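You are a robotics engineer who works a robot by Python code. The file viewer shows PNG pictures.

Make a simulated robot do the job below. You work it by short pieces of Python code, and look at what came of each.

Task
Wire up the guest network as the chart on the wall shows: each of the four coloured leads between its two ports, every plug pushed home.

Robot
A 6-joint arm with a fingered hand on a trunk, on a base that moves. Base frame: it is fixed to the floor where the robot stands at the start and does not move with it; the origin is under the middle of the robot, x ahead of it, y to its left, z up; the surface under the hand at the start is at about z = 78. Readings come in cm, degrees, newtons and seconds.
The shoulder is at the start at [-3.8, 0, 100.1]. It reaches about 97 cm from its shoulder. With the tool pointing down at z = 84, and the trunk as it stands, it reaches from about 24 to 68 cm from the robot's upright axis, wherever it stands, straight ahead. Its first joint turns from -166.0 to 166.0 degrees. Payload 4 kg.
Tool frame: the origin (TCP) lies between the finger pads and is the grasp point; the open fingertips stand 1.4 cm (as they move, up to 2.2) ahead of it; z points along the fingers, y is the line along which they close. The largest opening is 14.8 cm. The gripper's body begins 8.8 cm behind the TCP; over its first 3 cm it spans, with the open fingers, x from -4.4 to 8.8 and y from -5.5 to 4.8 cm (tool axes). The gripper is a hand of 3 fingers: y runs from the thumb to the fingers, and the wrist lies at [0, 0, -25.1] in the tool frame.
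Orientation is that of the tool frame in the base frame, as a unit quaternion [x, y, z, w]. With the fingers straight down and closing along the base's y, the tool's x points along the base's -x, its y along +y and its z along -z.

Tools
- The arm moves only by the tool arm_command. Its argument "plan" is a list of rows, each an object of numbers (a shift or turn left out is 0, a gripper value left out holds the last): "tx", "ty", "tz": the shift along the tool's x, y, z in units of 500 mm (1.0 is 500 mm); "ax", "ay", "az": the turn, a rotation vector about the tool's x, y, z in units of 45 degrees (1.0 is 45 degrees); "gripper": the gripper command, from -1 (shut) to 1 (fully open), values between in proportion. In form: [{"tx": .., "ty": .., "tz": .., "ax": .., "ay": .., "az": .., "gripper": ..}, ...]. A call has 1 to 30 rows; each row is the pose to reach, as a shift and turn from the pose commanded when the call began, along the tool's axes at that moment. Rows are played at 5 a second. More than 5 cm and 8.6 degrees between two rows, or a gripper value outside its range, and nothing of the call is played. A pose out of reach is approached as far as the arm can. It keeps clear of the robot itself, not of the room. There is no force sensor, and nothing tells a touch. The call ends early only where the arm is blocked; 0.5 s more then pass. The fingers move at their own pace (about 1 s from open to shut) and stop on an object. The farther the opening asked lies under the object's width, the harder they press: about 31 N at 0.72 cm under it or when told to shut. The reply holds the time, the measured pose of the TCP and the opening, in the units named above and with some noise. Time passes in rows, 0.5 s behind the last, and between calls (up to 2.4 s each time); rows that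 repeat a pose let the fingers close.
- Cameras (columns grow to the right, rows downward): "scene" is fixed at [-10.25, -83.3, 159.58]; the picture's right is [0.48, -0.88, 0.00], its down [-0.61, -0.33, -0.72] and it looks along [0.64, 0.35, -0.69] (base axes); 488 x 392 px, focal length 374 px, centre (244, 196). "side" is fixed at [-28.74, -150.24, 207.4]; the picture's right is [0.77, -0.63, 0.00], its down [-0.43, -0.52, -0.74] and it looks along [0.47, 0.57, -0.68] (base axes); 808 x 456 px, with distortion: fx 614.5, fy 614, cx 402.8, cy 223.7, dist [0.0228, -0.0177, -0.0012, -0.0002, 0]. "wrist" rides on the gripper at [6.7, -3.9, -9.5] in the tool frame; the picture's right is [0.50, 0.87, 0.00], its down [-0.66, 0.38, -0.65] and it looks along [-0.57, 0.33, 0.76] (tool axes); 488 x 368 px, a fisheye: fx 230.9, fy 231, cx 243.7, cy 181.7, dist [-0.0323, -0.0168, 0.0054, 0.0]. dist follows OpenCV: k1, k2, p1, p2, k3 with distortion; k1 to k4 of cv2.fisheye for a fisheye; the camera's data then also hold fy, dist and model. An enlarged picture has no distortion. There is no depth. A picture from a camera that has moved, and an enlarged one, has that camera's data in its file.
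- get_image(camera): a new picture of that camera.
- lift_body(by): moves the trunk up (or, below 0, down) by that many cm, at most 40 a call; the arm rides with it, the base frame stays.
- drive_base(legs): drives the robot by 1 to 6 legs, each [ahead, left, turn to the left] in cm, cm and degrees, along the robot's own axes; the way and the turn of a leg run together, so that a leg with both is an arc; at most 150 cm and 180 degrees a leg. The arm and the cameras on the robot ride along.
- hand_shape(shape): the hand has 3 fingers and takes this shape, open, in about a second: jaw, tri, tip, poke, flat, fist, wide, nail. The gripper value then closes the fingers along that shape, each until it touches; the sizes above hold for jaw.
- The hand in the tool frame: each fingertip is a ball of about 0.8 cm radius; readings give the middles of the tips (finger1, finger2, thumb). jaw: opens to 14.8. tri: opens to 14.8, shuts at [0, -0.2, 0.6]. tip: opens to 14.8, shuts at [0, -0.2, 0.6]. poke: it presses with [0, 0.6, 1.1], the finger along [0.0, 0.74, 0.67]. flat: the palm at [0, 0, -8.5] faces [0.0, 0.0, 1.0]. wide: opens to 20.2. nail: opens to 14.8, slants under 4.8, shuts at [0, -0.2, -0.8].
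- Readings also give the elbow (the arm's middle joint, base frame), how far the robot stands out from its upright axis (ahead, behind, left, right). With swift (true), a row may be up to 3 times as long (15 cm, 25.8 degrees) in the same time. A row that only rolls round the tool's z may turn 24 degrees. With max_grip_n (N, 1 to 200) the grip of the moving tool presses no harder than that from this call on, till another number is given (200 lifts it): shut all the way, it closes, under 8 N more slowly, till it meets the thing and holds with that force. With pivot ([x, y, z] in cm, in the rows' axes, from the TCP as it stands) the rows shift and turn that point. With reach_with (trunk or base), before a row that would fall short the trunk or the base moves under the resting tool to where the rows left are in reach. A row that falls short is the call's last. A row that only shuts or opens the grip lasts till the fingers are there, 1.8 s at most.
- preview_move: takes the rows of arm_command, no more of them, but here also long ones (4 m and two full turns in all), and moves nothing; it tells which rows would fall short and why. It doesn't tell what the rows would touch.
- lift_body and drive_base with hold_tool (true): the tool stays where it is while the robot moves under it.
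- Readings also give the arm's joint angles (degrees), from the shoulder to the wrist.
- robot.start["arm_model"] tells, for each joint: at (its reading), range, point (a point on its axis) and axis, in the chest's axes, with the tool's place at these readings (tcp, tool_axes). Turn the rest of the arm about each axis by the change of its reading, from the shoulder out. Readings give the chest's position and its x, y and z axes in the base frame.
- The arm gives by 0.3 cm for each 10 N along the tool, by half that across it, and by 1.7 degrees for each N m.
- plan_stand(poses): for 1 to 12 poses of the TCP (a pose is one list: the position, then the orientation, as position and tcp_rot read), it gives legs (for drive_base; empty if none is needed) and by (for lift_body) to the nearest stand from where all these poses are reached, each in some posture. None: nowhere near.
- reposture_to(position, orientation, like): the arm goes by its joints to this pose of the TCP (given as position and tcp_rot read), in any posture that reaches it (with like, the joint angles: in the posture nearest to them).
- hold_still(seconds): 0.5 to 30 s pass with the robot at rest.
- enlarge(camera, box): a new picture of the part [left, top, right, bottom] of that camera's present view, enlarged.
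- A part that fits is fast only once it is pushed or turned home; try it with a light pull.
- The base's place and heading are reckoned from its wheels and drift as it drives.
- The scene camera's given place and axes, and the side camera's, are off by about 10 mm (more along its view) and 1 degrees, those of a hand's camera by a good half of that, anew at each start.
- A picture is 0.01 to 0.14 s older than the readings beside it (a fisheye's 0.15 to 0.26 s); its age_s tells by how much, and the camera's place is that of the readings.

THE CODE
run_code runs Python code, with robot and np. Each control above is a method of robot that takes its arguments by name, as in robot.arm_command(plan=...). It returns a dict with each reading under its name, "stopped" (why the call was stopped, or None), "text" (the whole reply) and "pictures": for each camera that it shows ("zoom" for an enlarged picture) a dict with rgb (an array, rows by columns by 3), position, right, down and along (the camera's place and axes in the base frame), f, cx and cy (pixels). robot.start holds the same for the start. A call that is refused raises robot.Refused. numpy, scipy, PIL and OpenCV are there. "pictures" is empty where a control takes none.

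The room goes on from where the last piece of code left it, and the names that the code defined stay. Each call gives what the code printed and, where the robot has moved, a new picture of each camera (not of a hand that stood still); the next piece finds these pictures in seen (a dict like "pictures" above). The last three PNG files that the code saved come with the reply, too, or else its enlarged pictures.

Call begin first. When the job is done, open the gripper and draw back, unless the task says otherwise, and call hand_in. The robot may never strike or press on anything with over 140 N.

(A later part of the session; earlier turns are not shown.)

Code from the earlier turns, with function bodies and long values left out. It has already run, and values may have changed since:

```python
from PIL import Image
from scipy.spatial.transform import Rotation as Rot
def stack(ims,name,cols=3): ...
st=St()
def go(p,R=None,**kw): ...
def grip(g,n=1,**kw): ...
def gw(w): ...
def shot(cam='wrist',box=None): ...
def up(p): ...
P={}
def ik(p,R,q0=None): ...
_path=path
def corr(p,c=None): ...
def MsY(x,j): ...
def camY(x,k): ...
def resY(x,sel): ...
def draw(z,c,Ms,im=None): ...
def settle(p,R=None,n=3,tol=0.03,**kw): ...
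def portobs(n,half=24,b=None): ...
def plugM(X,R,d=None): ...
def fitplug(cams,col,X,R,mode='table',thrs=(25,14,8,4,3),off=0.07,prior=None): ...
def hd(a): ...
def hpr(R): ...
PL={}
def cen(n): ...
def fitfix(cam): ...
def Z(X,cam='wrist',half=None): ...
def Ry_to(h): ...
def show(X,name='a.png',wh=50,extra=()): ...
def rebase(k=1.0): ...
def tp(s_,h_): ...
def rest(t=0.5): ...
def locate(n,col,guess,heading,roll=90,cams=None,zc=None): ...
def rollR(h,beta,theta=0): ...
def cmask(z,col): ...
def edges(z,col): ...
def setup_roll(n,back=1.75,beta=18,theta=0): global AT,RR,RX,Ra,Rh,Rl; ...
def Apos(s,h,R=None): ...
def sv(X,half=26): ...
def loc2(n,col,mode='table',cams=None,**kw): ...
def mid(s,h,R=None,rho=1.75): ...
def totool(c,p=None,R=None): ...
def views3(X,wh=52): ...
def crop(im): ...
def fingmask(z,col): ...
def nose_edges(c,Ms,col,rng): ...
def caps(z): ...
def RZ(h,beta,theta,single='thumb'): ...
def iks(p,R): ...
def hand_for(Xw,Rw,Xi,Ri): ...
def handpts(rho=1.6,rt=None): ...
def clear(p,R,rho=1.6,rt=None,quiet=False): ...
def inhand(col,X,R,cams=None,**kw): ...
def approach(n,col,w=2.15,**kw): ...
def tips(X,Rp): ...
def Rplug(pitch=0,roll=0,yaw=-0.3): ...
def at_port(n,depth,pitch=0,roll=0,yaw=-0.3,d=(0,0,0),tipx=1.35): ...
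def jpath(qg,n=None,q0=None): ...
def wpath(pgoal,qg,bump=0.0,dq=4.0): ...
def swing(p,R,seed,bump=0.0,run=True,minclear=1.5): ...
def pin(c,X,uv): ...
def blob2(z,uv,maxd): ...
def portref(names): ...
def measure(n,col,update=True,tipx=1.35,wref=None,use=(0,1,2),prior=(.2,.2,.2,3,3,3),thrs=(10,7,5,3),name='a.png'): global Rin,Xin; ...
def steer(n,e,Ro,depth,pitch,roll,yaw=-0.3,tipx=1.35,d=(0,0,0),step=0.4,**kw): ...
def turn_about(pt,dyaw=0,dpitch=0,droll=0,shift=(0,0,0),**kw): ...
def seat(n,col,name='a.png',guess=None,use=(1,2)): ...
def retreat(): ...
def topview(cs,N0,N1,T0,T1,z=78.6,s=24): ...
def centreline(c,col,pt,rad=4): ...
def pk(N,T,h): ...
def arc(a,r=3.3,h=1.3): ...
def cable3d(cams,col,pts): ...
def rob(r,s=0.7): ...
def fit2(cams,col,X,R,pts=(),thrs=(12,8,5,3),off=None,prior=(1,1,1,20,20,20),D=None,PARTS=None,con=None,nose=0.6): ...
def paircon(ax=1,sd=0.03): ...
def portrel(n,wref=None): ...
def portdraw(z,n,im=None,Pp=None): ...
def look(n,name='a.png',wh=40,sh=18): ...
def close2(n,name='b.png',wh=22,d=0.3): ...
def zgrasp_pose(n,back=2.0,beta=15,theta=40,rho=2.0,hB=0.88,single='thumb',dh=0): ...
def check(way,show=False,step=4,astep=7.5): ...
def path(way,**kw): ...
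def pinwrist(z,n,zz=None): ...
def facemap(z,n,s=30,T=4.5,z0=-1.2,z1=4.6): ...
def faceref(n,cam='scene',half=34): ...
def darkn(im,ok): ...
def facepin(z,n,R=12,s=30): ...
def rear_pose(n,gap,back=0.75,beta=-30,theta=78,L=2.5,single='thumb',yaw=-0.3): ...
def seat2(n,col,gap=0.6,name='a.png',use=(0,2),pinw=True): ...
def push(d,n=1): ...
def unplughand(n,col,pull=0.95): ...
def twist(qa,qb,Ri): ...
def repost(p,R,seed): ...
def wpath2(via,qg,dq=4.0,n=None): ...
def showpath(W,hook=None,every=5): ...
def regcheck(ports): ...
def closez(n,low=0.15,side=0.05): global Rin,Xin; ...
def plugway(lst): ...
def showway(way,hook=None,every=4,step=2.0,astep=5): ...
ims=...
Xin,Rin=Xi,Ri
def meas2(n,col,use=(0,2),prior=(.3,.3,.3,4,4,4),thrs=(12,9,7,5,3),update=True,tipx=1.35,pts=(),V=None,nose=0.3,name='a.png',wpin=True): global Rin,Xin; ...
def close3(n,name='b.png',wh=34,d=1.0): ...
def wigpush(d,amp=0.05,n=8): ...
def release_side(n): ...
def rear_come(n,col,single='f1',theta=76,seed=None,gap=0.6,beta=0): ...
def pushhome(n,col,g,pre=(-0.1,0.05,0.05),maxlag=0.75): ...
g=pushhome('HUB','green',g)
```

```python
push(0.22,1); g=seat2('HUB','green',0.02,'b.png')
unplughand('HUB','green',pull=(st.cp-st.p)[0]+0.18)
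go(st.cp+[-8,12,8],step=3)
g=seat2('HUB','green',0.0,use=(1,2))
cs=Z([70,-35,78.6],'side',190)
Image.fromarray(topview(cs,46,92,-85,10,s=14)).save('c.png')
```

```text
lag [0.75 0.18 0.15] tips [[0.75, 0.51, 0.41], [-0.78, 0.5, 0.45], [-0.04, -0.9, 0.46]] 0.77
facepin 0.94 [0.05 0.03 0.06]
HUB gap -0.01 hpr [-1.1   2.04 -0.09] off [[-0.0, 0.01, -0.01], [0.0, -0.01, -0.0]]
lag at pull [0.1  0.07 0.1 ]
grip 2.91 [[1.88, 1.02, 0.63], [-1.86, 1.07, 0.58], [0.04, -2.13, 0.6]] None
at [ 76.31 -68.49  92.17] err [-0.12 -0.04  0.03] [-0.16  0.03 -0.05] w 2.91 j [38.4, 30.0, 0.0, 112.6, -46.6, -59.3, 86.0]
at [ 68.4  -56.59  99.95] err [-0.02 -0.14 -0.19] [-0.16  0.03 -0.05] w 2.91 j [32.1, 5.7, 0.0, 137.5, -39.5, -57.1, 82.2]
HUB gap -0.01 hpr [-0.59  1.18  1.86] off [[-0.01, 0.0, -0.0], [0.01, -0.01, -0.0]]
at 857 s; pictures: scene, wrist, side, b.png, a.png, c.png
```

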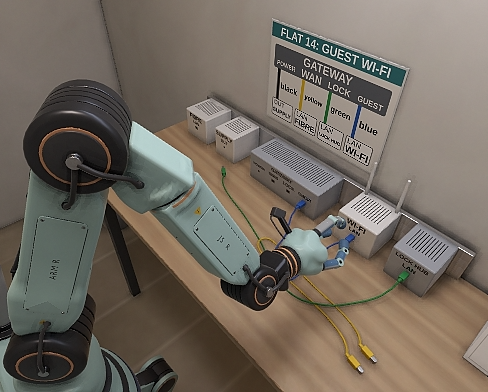

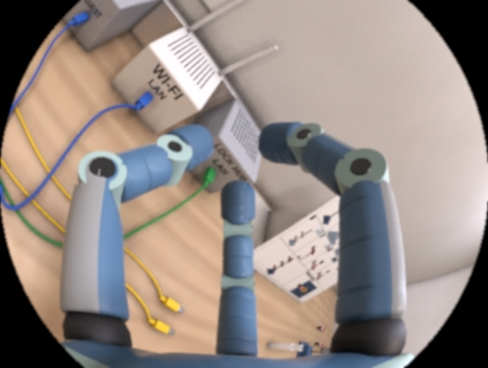

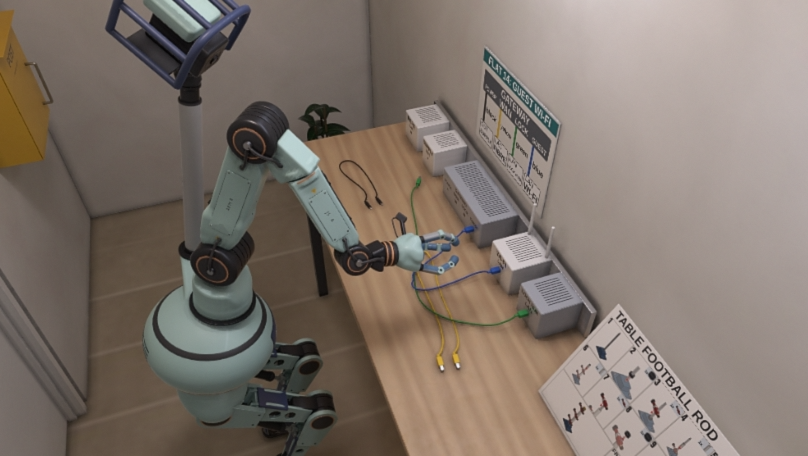

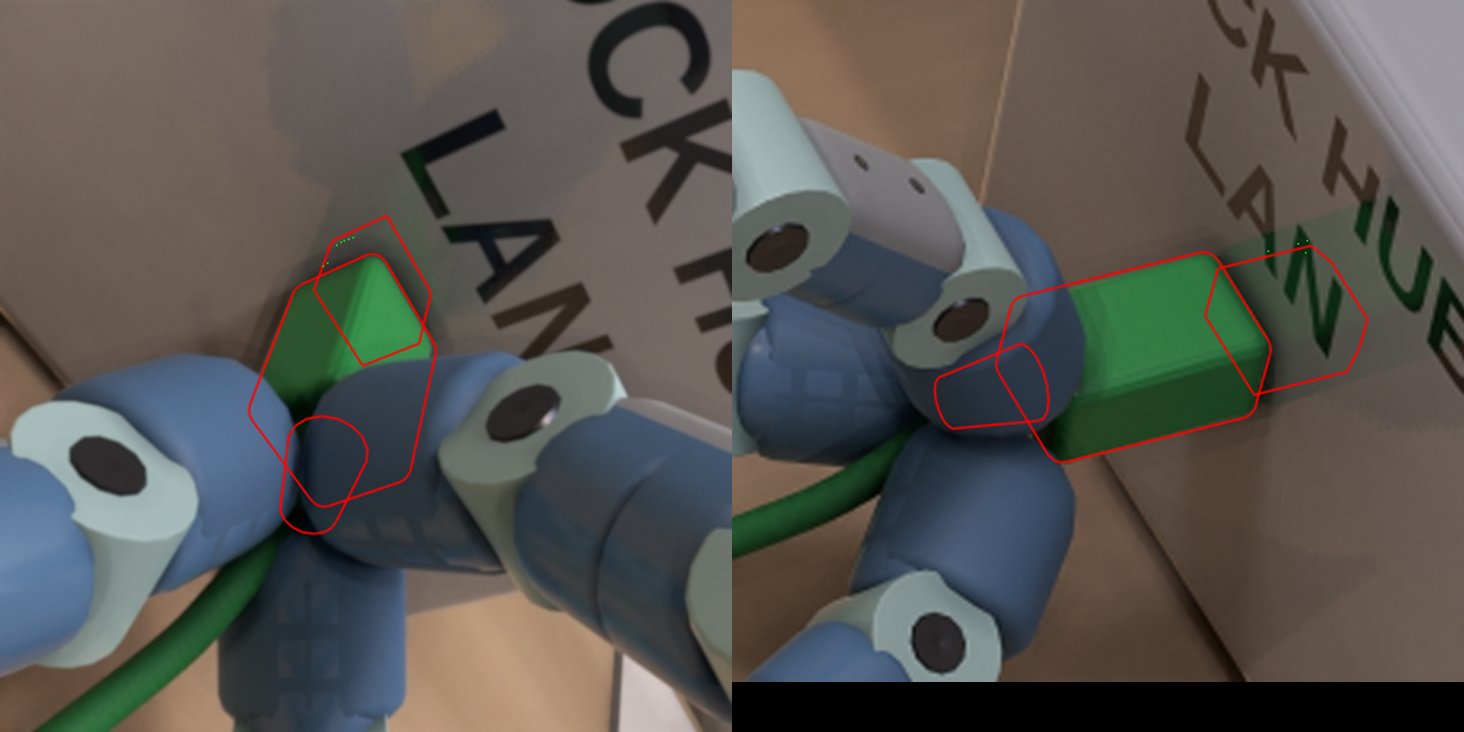

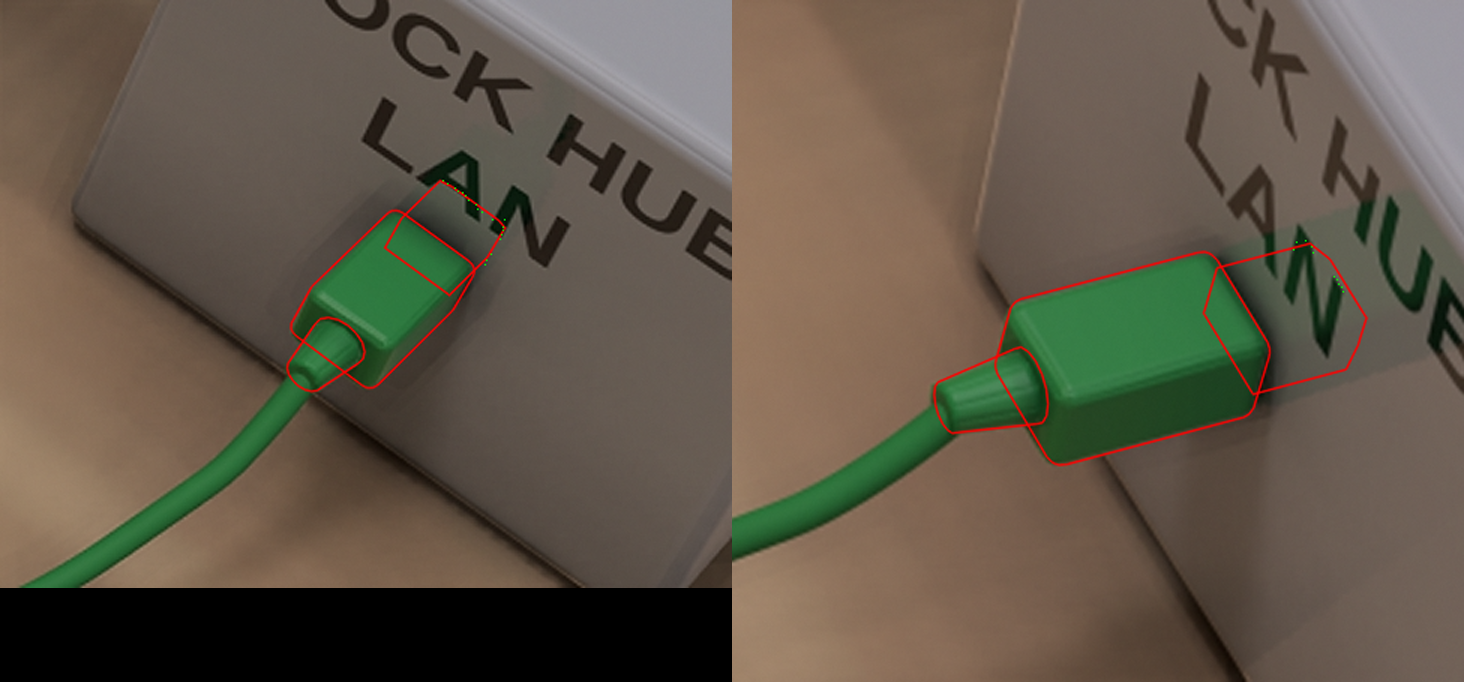

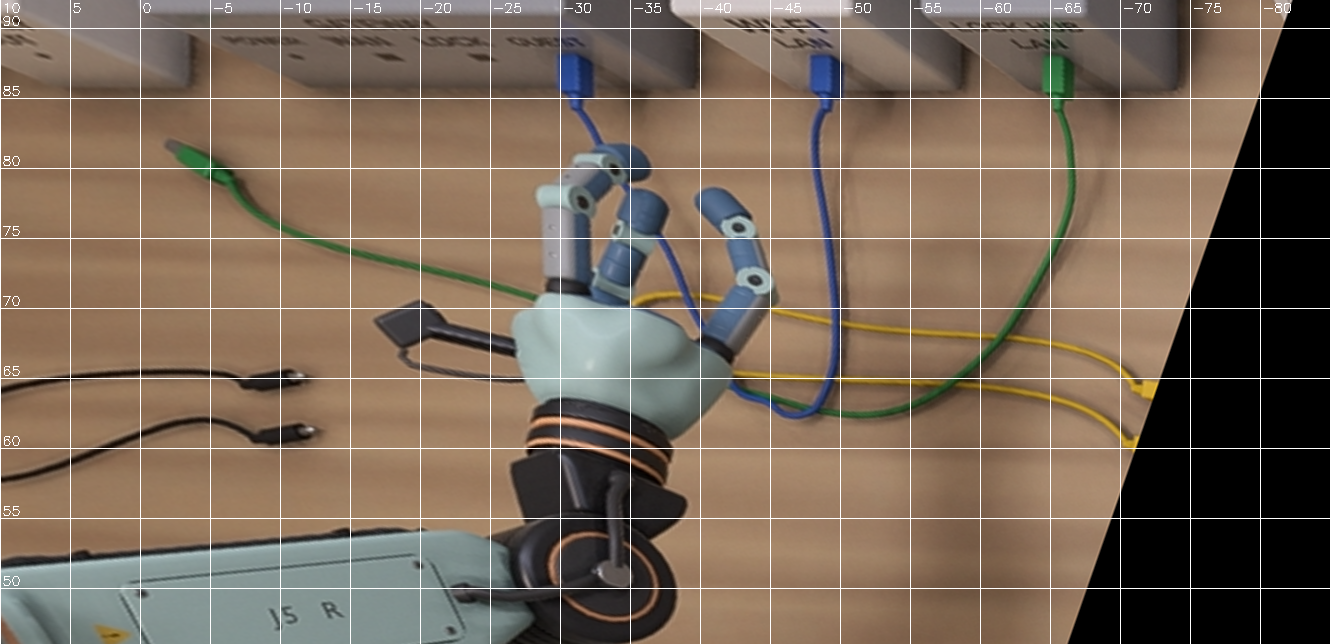

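```python
c1=[Z([80.3,-4,79],'side',22),Z([80.3,-4,79],'scene',20)]
i2=locate('g2','green',(80.2,-4.3),62,cams=c1); stack([crop(i) for i in i2],'a.png')
KW=dict(beta=0,theta=48,hB=1.0,back=2.0,single='thumb')
p,R=zgrasp_pose('g2',**KW); clear(p,R,1.9); S=iks(p,R); print(S)
X,Rp=PL['g2']; Xi_,Ri_=np.array([0,-0.5,2.3]),R.T@Rp
for dep,dz,yaw in((-8,6,10),(-2,1,-0.3),(0.7,0,-0.3)):
    Rw=Rplug(6,3,yaw); S1=iks(*hand_for(P['LOCK']+[dep-1.35,0,dz],Rw,Xi_,Ri_)); print(S1)
for a in S:
    for b in S1: print(a,b,twist(a,b,Ri_))
for s in('thumb','f1'):
    pp,RR=rear_pose('LOCK',0.6,1.0,0,76,single=s); print(s,iks(pp,RR))
```

```text
g2 [80.8  -3.72 78.89] [56.98  0.   90.  ]
table: [('f1tip', np.float64(0.01)), ('f2tip', np.float64(0.01)), ('f2dip', np.float64(0.4)), ('f1dip', np.float64(0.4))] boxes: [('cam', np.float64(0.91)), ('f1dip', np.float64(3.58)), ('f1pip', np.float64(3.86))]
[[-20, 40, 0, 89, -91, -24, -119], [-20, 40, 0, 89, 89, 24, 61]]
[[-34, 37, 0, 115, -114, 81, -112], [-34, 36, 0, 115, 66, -81, 68]]
[[-32, 50, 0, 92, -105, 81, -121], [-32, 50, 0, 92, 75, -81, 59]]
[[-30, 54, 0, 85, -105, 80, -124], [-30, 54, 0, 85, 75, -80, 56]]
[-20, 40, 0, 89, -91, -24, -119] [-30, 54, 0, 85, -105, 80, -124] (-145, 'nose z range', np.float64(-0.33), np.float64(-0.0), 'tool z max', np.float64(-0.11))
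[-20, 40, 0, 89, -91, -24, -119] [-30, 54, 0, 85, 75, -80, 56] (215, 'nose z range', np.float64(-0.65), np.float64(0.06), 'tool z max', np.float64(0.04))
[-20, 40, 0, 89, 89, 24, 61] [-30, 54, 0, 85, -105, 80, -124] (215, 'nose z range', np.float64(-0.62), np.float64(-0.0), 'tool z max', np.float64(-0.11))
[-20, 40, 0, 89, 89, 24, 61] [-30, 54, 0, 85, 75, -80, 56] (-145, 'nose z range', np.float64(-0.33), np.float64(-0.0), 'tool z max', np.float64(-0.11))
thumb [[-15, 38, 0, 118, -164, 64, -7], [-15, 38, 0, 118, 16, -64, 173]]
f1 [[-15, 38, 0, 118, -164, 64, -127], [-15, 38, 0, 118, 16, -64, 53]]
at 857 s; pictures: a.png
```

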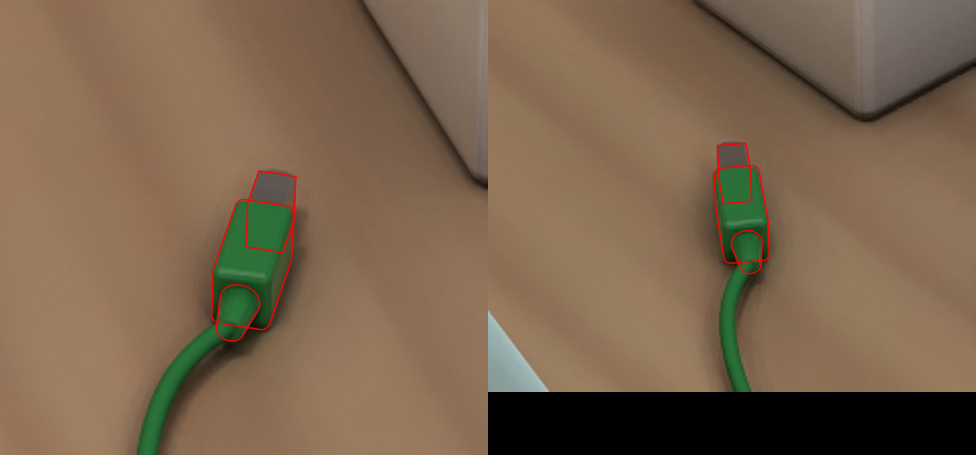

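```python
go([64,-45,104],step=3,quiet=True)
repost(p+[-8,-3,15],R,[-20,30,0,95,89,24,61])
go(p+[-1,0,4],R,step=1.5,quiet=True); go(p+[0,0,3.2],R,step=1.5)
ims=approach('g2','green',w=2.15,**KW); stack(ims+[sv(st.p+st.R@[7,-4,-10],40)],'a.png')
```

```text
BAD [ 65.77 -49.58 102.45] [ 22.41  -5.2    0.   145.64 -29.77 -51.53  78.35] 0.0 4
BAD [ 64.88 -47.29 103.23] [ 18.26  -8.81   0.   147.82 -25.17 -49.02  76.11] 0.0 5
BAD [ 64. -45. 104.] [ 13.46 -12.37   0.   149.67 -19.48 -46.23  72.98] 0.0 6
Traceback (most recent call last):
  File "code164", line 2, in <module>
    go([64,-45,104],step=3,quiet=True)
    ~~^^^^^^^^^^^^^^^^^^^^^^^^^^^^^^^^
  File "code9", line 44, in go
    def go(p,R=None,**kw): return path([(p,st.cR if R is None else R)],**kw)
                                  ~~~~^^^^^^^^^^^^^^^^^^^^^^^^^^^^^^^^^^^^^^
  File "code126", line 12, in path
    if not ok: raise RuntimeError('check failed')
               ^^^^^^^^^^^^^^^^^^^^^^^^^^^^^^^^^^
RuntimeError: check failed
at 857 s; pictures: none, as the robot has not moved
```

```python
go([68,-50,106],Rot.from_rotvec(np.radians([0,25,0])).as_matrix()@st.cR,step=3)
repost(p+[-10,-8,20],R,[-20,30,0,95,89,24,61])
go(p+[-1,0,4],R,step=2,quiet=True); go(p+[0,0,3.2],R,step=1.5)
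ims=approach('g2','green',w=2.15,**KW); stack(ims+[sv(st.p+st.R@[7,-4,-10],40)],'a.png')
```

```text
BAD [ 68.11 -51.61 104.53] [ 23.25  -9.68   0.   129.09 -74.99 -22.75 124.47] 0.0 22
BAD [ 68. -50. 106.] [  19.79  -11.76    0.    124.13 -110.36  -18.99  161.48] 0.0 37
Traceback (most recent call last):
  File "code165", line 2, in <module>
    go([68,-50,106],Rot.from_rotvec(np.radians([0,25,0])).as_matrix()@st.cR,step=3)
    ~~^^^^^^^^^^^^^^^^^^^^^^^^^^^^^^^^^^^^^^^^^^^^^^^^^^^^^^^^^^^^^^^^^^^^^^^^^^^^^
  File "code9", line 44, in go
    def go(p,R=None,**kw): return path([(p,st.cR if R is None else R)],**kw)
                                  ~~~~^^^^^^^^^^^^^^^^^^^^^^^^^^^^^^^^^^^^^^
  File "code126", line 12, in path
    if not ok: raise RuntimeError('check failed')
               ^^^^^^^^^^^^^^^^^^^^^^^^^^^^^^^^^^
RuntimeError: check failed
at 857 s; pictures: none, as the robot has not moved
```

```python
repost([63,-20,102],R,[-20,10,0,110,70,30,61])
go(p+[-3,-1,8],R,step=2,quiet=True); go(p+[0,0,3.2],R,step=1.2)
ims=approach('g2','green',w=2.15,**KW); stack(ims+[sv(st.p+st.R@[7,-4,-10],40)],'a.png')
```

```text
repost [ 63.13 -20.11 102.06] [ 0.13 -0.11  0.06] [-7.5, -5.8, 0.0, 122.3, 65.7, 37.4, 79.9] None
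at [79.69 -5.4  83.27] err [-0.04 -0.03 -0.04] [-0.17 -0.09 -0.23] w 2.91 j [-20.2, 36.8, 0.0, 89.3, 82.7, 24.3, 67.8]
table: [('f1tip', np.float64(0.02)), ('f2tip', np.float64(0.02)), ('f2dip', np.float64(0.41)), ('f1dip', np.float64(0.41))] boxes: [('cam', np.float64(0.91)), ('f1dip', np.float64(3.59)), ('f1pip', np.float64(3.86))]
grip 2.57 [[1.73, 1.02, 0.53], [-1.71, 1.07, 0.61], [0.04, -2.09, 0.6]] None
grip 2.1 [[1.52, 0.89, 0.52], [-1.58, 0.91, 0.57], [-0.02, -1.85, 0.58]] None
rest [79.56 -5.59 82.38] fk [79.51 -5.6  82.38] cmd [79.61 -5.55 82.51]
g2 [80.65 -3.87 78.92] [56.92  0.   90.  ] sd [0.07 0.08 0.06 1.   1.   0.2 ]
rest [79.66 -5.47 80.29] fk [79.56 -5.6  80.18] cmd [79.58 -5.52 80.11]
g2 [80.66 -4.03 78.9 ] [56.27  0.   90.  ] sd [0.07 0.07 0.05 1.   1.   0.14]
tips [[-1.88, 0.32, 1.6], [-1.99, 0.27, -1.6], [-0.09, 2.37, -0.08]]
at 869 s; pictures: scene, wrist, side, a.png
```

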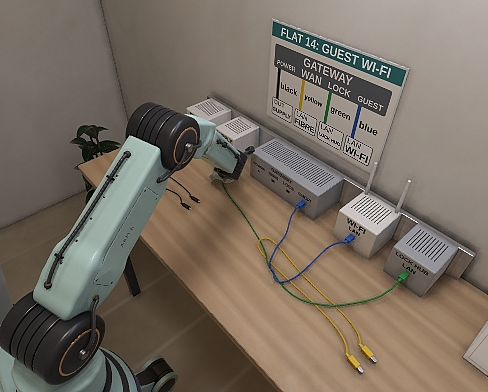

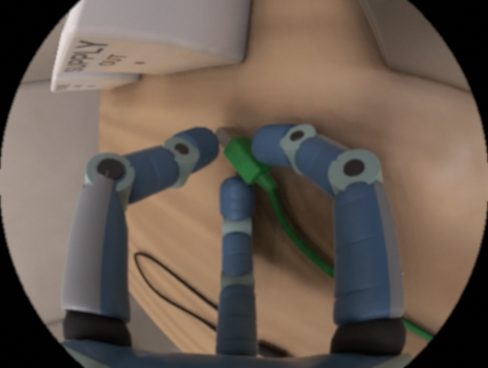

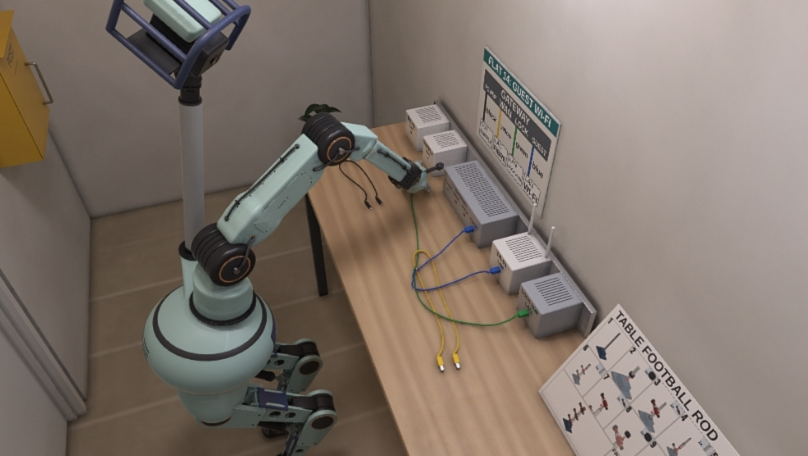

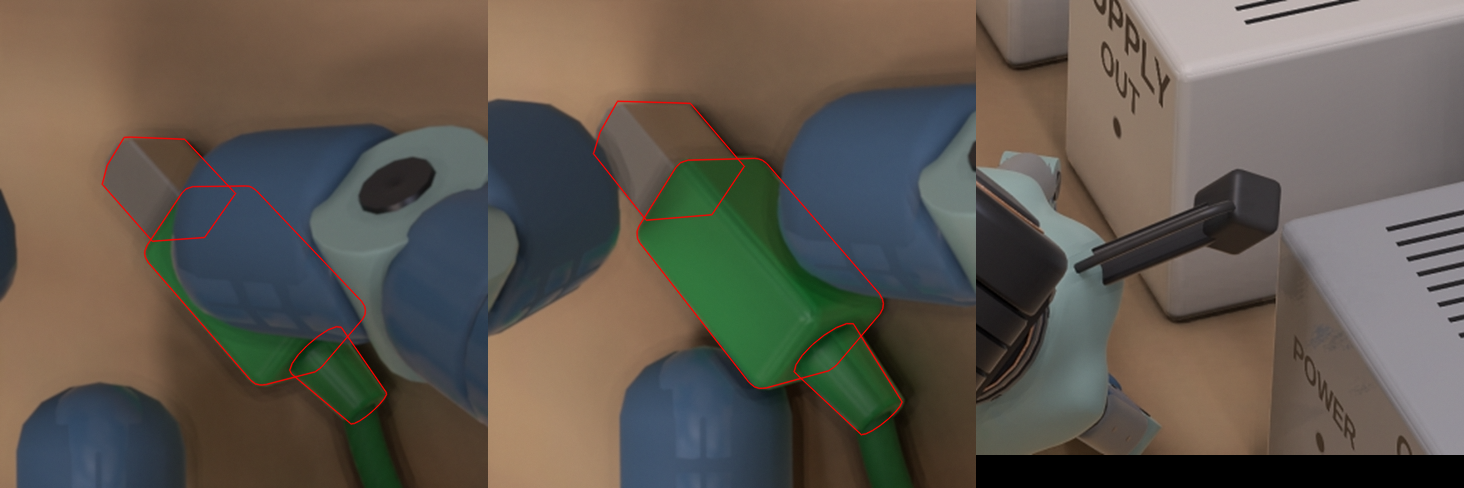

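```python
go(st.cp-hd(56.3)*0.1,step=0.2,quiet=True)
a=closez('g2',low=0.22,side=0)
go(st.cp+[0,0,1.5],step=0.5,quiet=True); go(st.cp+[-4,-2,5],step=1.2)
z=Z(st.p+st.R@(Xin-Rin[:,0]*1.0),'wrist',48); stack([a,draw(z,z,plugM(st.p+st.R@Xin,st.R@Rin))],'a.png')
p1,R1=at_port('LOCK',-14,6,5,yaw=0,d=(0,0,6)); qg,e=ik(p1,R1,[-34,37,0,115,66,-81,68]); print(p1,qg,e)
W=wpath2([[71,-15,93],[66,-22,95],p1],qg,dq=3); showpath(W,np.array([69,-35,78.5]),4)
```

```text
grip 1.67 [[1.49, 0.91, 0.72], [-1.53, 0.8, 0.65], [0.02, -1.71, 0.63]] None
grip 1.59 [[1.3, 0.57, 0.54], [-1.28, 0.49, 0.51], [0.09, -1.16, 0.43]] None
grip 1.37 [[1.3, 0.57, 0.54], [-1.23, 0.63, 0.52], [-0.05, -0.93, 0.39]] None
[[-1.82, 0.33, 1.31], [-1.93, 0.3, -1.22], [-0.96, 1.55, -0.06]]
[ 0.   -0.42  2.14]
at [75.69 -7.63 86.42] err [ 0.16 -0.03  0.03] [-0.04  0.03  0.47] w 1.31 j [-19.3, 28.3, 0.0, 99.9, 86.5, 25.1, 62.5]
[ 68.52 -27.71  90.78] [-40.15  33.56   0.   115.74  82.4  -85.39  66.  ] 4.799757010440579e-07
[75. -8. 87.] j [-20.  26.   0. 102.  86.  22.  63.] plug hpr [55.  1. 88.] clear [7.  8.3] len 29
[ 74. -11.  89.] j [-23.  20.   0. 108.  86.  10.  63.] plug hpr [49.  5. 80.] clear [9.2 9.9] len 27
[ 72. -13.  91.] j [-26.  14.   0. 113.  86.  -2.  63.] plug hpr [44.  7. 72.] clear [11.2 11.6] len 26
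[ 71. -15.  93.] j [-30.  10.   0. 117.  85. -14.  64.] plug hpr [38.  9. 64.] clear [12.8 13.9] len 25
[ 69. -18.  95.] j [-34.   7.   0. 122.  85. -26.  64.] plug hpr [33. 10. 56.] clear [13.9 16.3] len 24
[ 67. -20.  95.] j [-38.   6.   0. 125.  84. -38.  64.] plug hpr [28. 11. 48.] clear [14.2 18. ] len 22
[ 66. -22.  95.] j [-41.   8.   0. 127.  84. -50.  65.] plug hpr [22. 12. 38.] clear [13.9 18.7] len 21
[ 66. -24.  94.] j [-42.  14.   0. 125.  83. -61.  65.] plug hpr [15. 12. 27.] clear [12.6 18.2] len 19
[ 67. -26.  93.] j [-42.  23.   0. 122.  83. -73.  66.] plug hpr [ 8. 10. 16.] clear [10.6 16.7] len 17
[ 69. -28.  91.] j [-40.  34.   0. 116.  82. -85.  66.] plug hpr [0. 6. 5.] clear [ 8.1 14.9] len 14
[ 69. -28.  91.] j [-40.  34.   0. 116.  82. -85.  66.] plug hpr [0. 6. 5.] clear [ 8.1 14.9] len 14
at 876 s; pictures: scene, wrist, side, a.png
```

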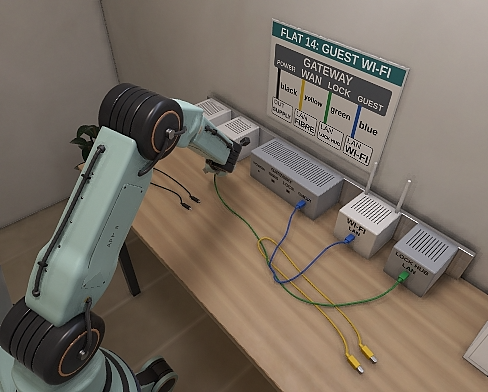

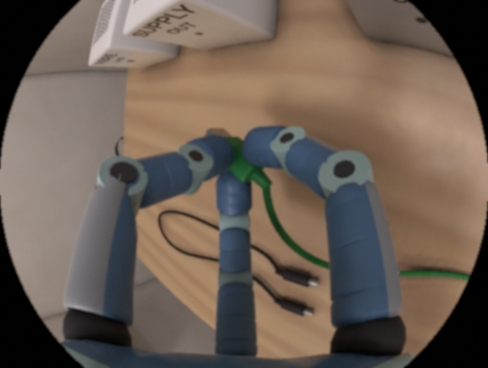

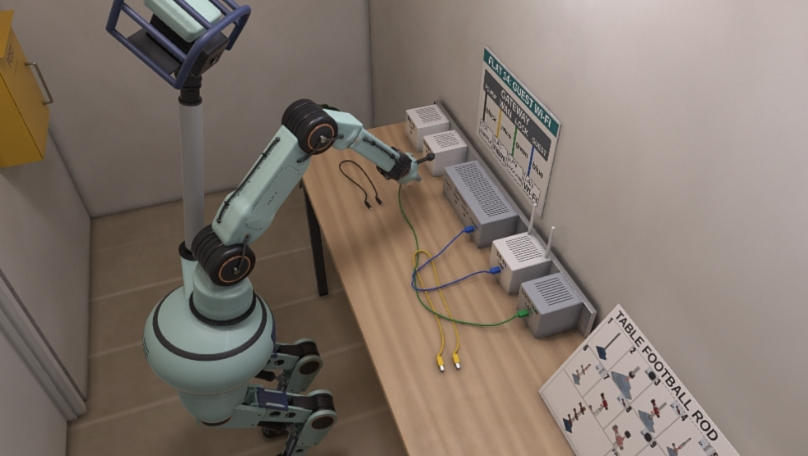

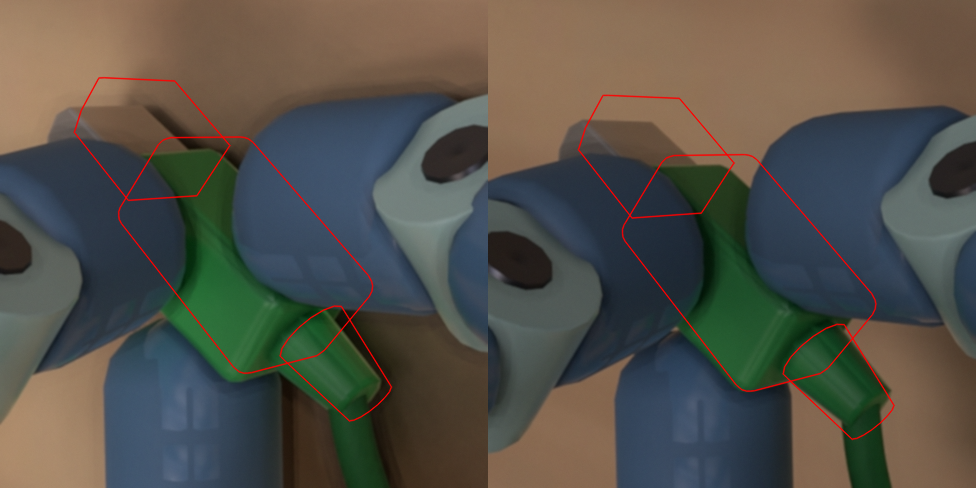

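```python
_path([w[:2] for w in W],step=4.5,astep=8)
V=views3(st.p+st.R@(Xin-Rin[:,0]*1.0),50)
Xi,Ri,ims=inhand('green',Xin,Rin,[totool(z) for z in V],off=[.02,.2,.2],thrs=(24,18,12,9,7,5,3),prior=(.3,.3,.3,6,6,6),nose=0.3); stack(ims,'b.png'); print(fit2.off)
```

```text
at [ 68.79 -27.64  90.85] err [0.27 0.06 0.07] [ 0.03 -0.04  0.35] w 1.31 j [-39.9, 33.6, 0.0, 115.7, 82.0, -85.0, 66.0]
in hand [-0.35 -0.56  2.33] world [ 70.83 -28.73  90.15] [-0.71 12.71  6.45] sd [0.05 0.03 0.08 0.58 0.75 1.03]
  tips in plug frame [[-2.24, 0.34, 1.43], [-2.0, 0.42, -1.09], [-1.26, 1.54, 0.14]]
[[ 0.   -0.   -0.  ]
 [-0.11  0.1  -0.04]
 [ 0.01 -0.01  0.12]]
at 884 s; pictures: scene, wrist, side, b.png
```

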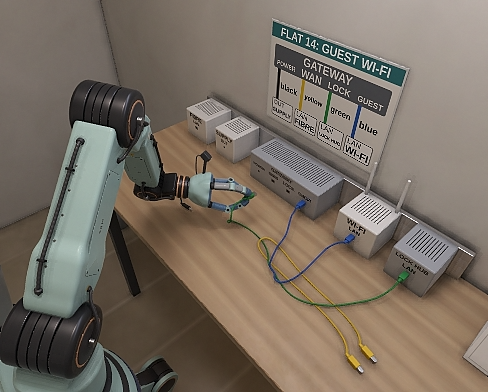

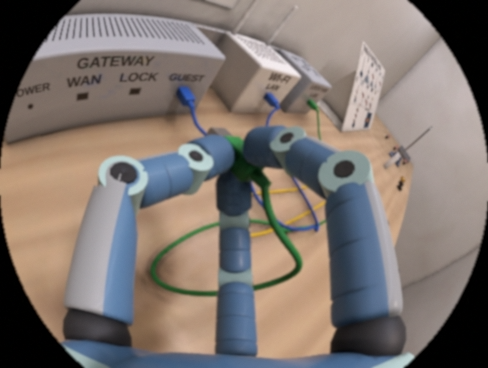

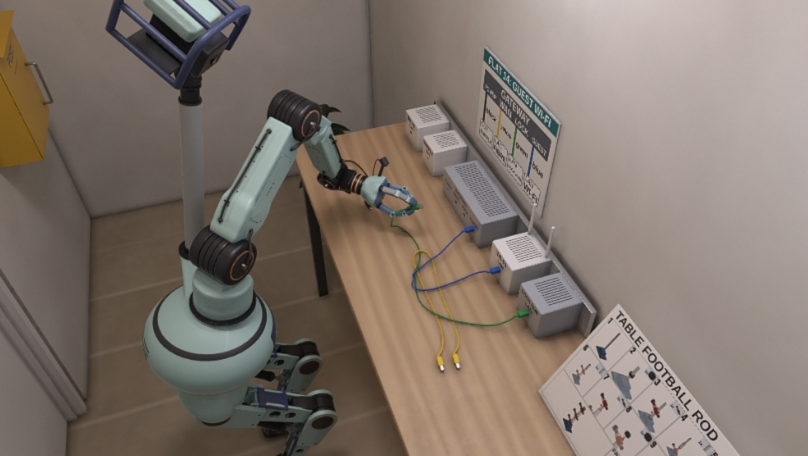

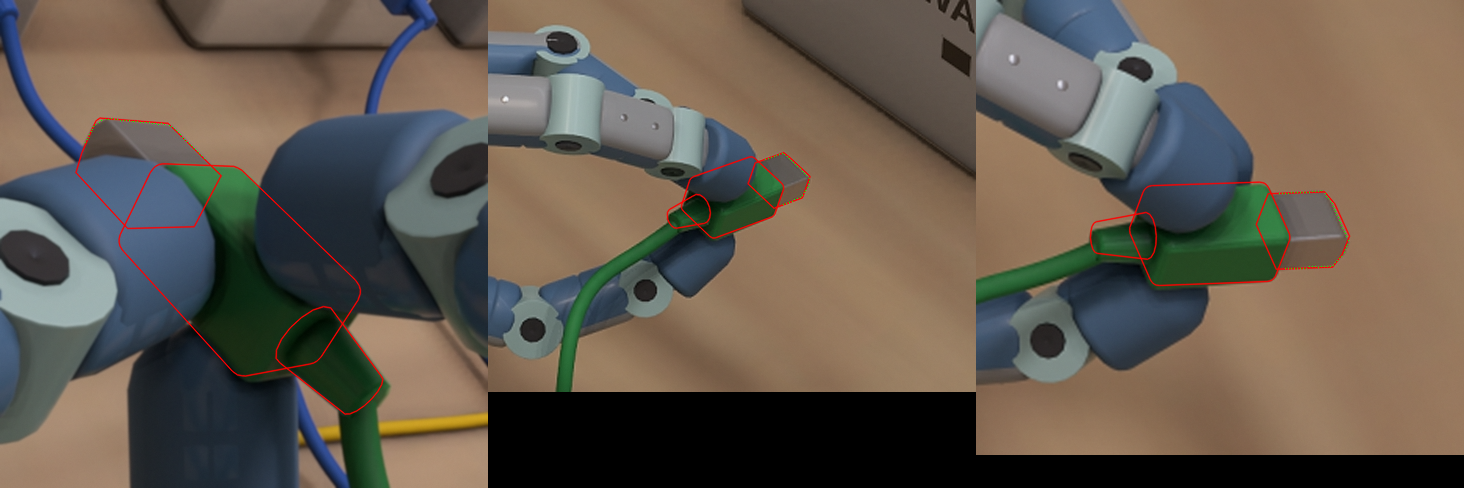

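```python
Xin,Rin=Xi,Ri
p,R=at_port('LOCK',-2,14,3,d=(0,0,0.3)); clear(p,R,1.3); clear(*at_port('LOCK',0.25,14,3),1.3); print((p+R@[0,0,-25.1]))
go(p+[-1,0,2],R,step=1.2,astep=3,quiet=True); go(p,R,step=0.6); rest()
e,Ro=meas2('LOCK','green',use=(0,1,2),thrs=(16,12,9,7,5,3))
Image.fromarray(sv(st.p+st.R@[0,0,-16],75)).save('b.png')
```

```text
table: [('f2pip', np.float64(2.17)), ('f2lobe', np.float64(2.91)), ('f2mid', np.float64(2.92)), ('f2dip', np.float64(3.34))] boxes: [('thtip', np.float64(3.17)), ('thdip', np.float64(3.28)), ('thmid', np.float64(3.92))]
table: [('f2pip', np.float64(1.32)), ('f2lobe', np.float64(2.07)), ('f2mid', np.float64(2.08)), ('f2dip', np.float64(2.5))] boxes: [('thtip', np.float64(0.99)), ('thdip', np.float64(1.1)), ('thmid', np.float64(1.73))]
[ 61.62 -11.29  87.87]
at [ 80.54 -27.64  84.51] err [ 0.21  0.07 -0.13] [0.23 0.28 0.43] w 1.31 j [-31.4, 48.6, 0.0, 93.5, 74.0, -79.3, 56.6]
rest [ 80.52 -27.64  84.54] fk [ 80.48 -27.71  84.57] cmd [ 80.33 -27.71  84.64]
facepin 0.92 [0.19 0.15 0.03]
tip-port [-1.65  0.32  0.89] hpr [ 1.19 14.57  2.54] sd [0.02 0.03 0.03 1.47 0.5  0.76] moved [0.09 0.2  0.22] off [0.02 0.02 0.01]
at 888 s; pictures: scene, wrist, side, a.png, b.png
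```

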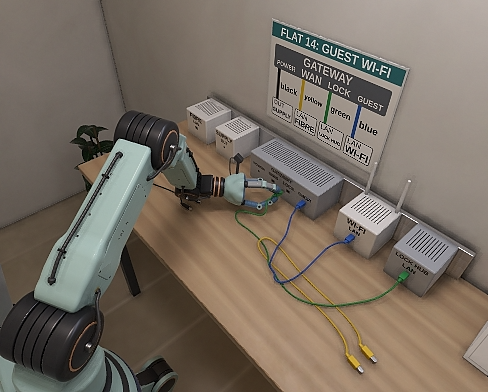

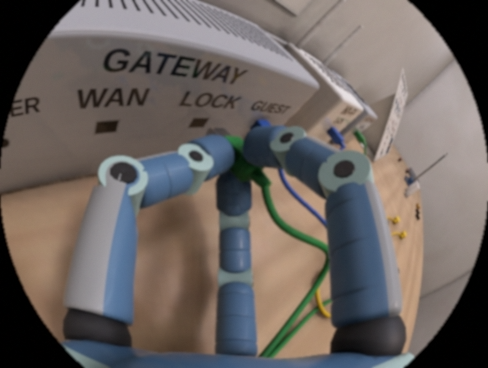

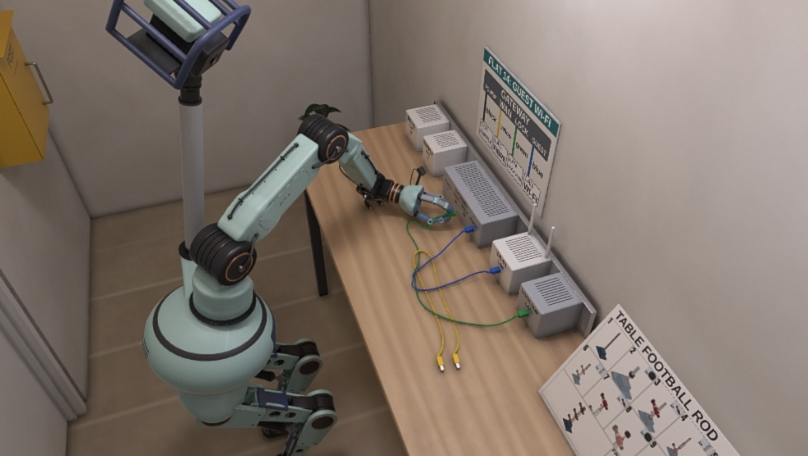

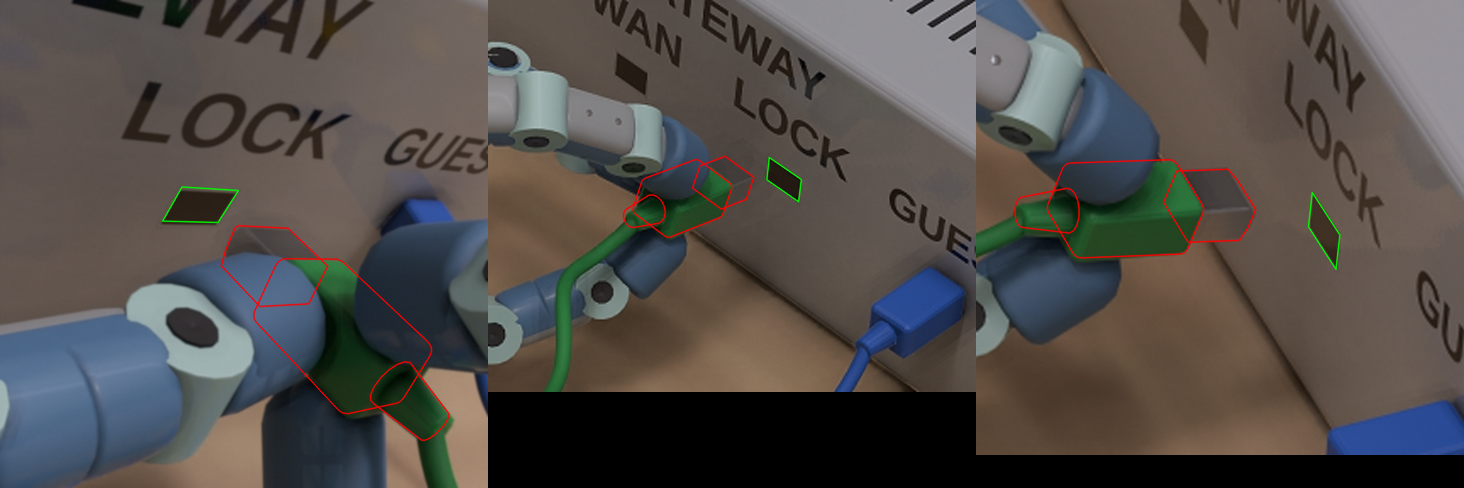

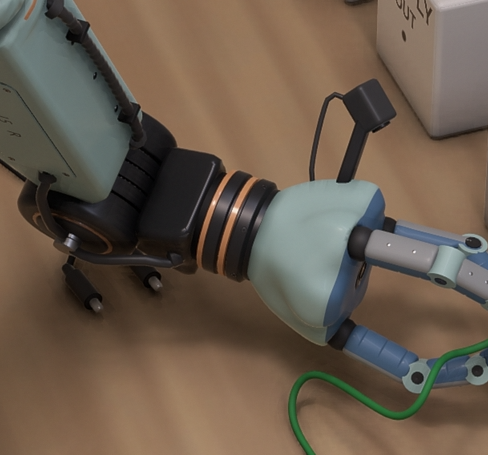

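```python
steer('LOCK',e,Ro,-0.9,13,2.5,yaw=0); rest()
e,Ro=meas2('LOCK','green',use=(0,1,2),prior=(.2,.2,.2,2,2,2),name='b.png')
steer('LOCK',e,Ro,-0.25,13,2,yaw=0,step=0.2); 
e,Ro=meas2('LOCK','green',use=(0,1,2),prior=(.2,.2,.2,2,2,2))
```

```text
at [ 81.16 -27.94  83.94] err [0.05 0.02 0.08] [0.23 0.11 0.47] w 1.31 j [-30.8, 50.8, 0.0, 90.9, 74.1, -80.4, 57.4]
rest [ 81.19 -27.9   83.93] fk [ 81.12 -27.99  83.71] cmd [ 81.1  -27.96  83.86]
facepin 0.95 [ 0.01 -0.08  0.1 ]
tip-port [-0.98 -0.05  0.29] hpr [ 0.06 13.06  2.19] sd [0.02 0.03 0.03 1.26 0.51 0.73] moved [ 0.   -0.03 -0.08] off [0.01 0.01 0.01]
at [ 82.03 -27.83  83.74] err [0.19 0.07 0.12] [0.4  0.11 0.45] w 1.31 j [-30.6, 51.7, 0.0, 88.8, 74.1, -80.0, 56.3]
facepin 0.92 [-0.04 -0.07  0.05]
tip-port [-0.24  0.07  0.16] hpr [ 0.15 12.6   2.43] sd [0.02 0.03 0.03 1.27 0.47 0.66] moved [-0.11  0.05  0.05] off [0.06 0.02 0.02]
at 891 s; pictures: scene, wrist, side, b.png, a.png
```

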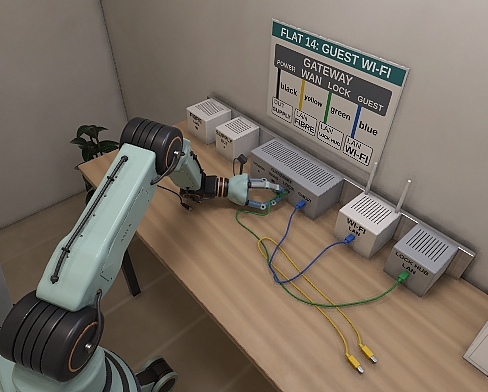

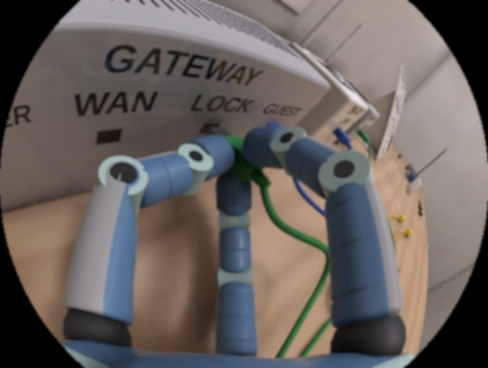

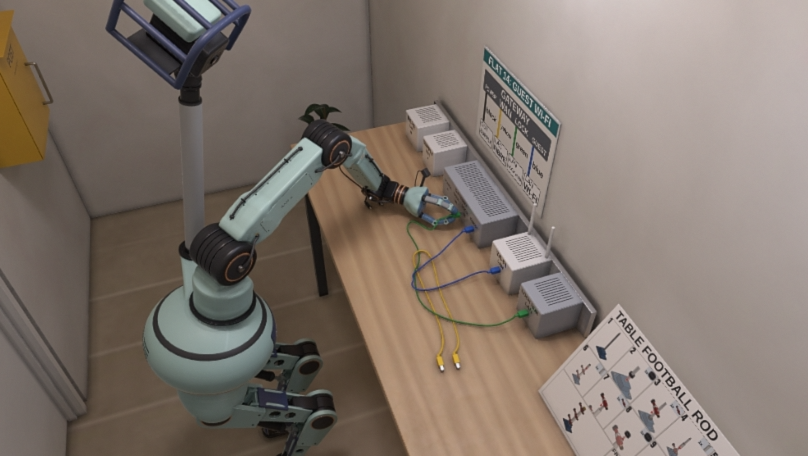

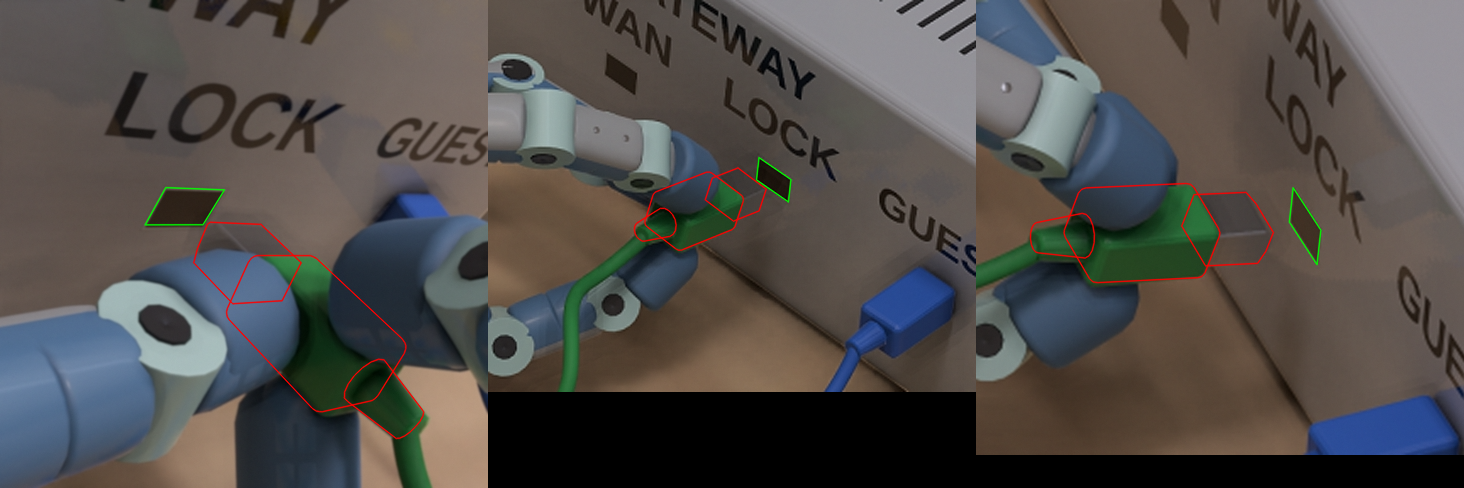

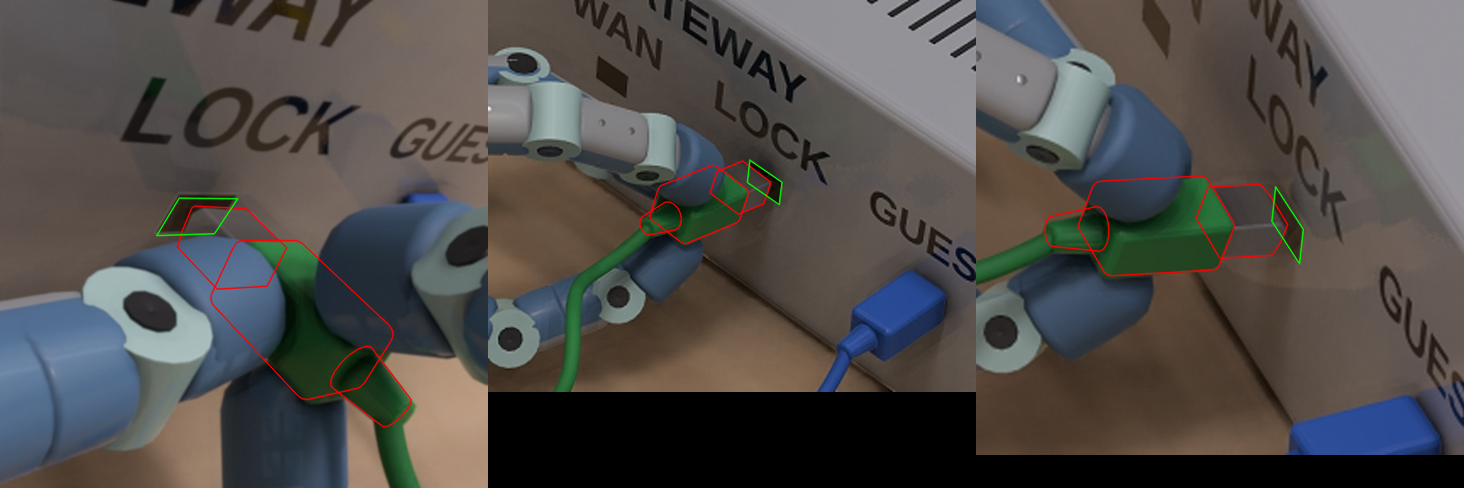

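```python
go(st.cp+[0.2,-0.07,-0.16],step=0.12,quiet=True); go(st.cp+[0.34,0,-0.07],step=0.1); close3('LOCK','c.png')
go(st.cp+[0.05,0,-0.5],step=0.1); clear(st.p,st.R,1.3); print(st.r['fingertips'])
g=seat2('LOCK','green',1.0,use=(0,1,2)); print(tips(*seat2.pose)); close3('LOCK')
```

```text
at [ 82.48 -27.94  83.54] err [0.1  0.03 0.15] [0.36 0.36 0.34] w 1.31 j [-30.2, 52.4, 0.0, 87.6, 73.9, -79.6, 55.8]
at [ 82.61 -27.93  83.02] err [0.18 0.05 0.13] [0.43 0.26 0.45] w 1.32 j [-30.1, 53.0, 0.0, 87.2, 73.7, -79.6, 56.2]
table: [('f2pip', np.float64(0.43)), ('f2lobe', np.float64(1.09)), ('f2mid', np.float64(1.21)), ('f2base', np.float64(1.57))] boxes: [('thtip', np.float64(0.88)), ('thdip', np.float64(0.96)), ('thmid', np.float64(1.57))]
[[1.3, 0.57, 0.54], [-1.17, 0.48, 0.57], [-0.05, -0.93, 0.39]]
facepin 0.93 [0.13 0.   0.12]
LOCK gap 1.02 hpr [2.9  3.63 1.84] off [[0.02, 0.0, 0.02], [-0.01, 0.0, -0.0], [0.0, -0.01, -0.01]]
[[-1.89, 0.21, 1.22], [-1.95, 0.27, -1.25], [-1.02, 1.39, -0.17]]
at 894 s; pictures: scene, wrist, side, c.png, a.png, b.png
```

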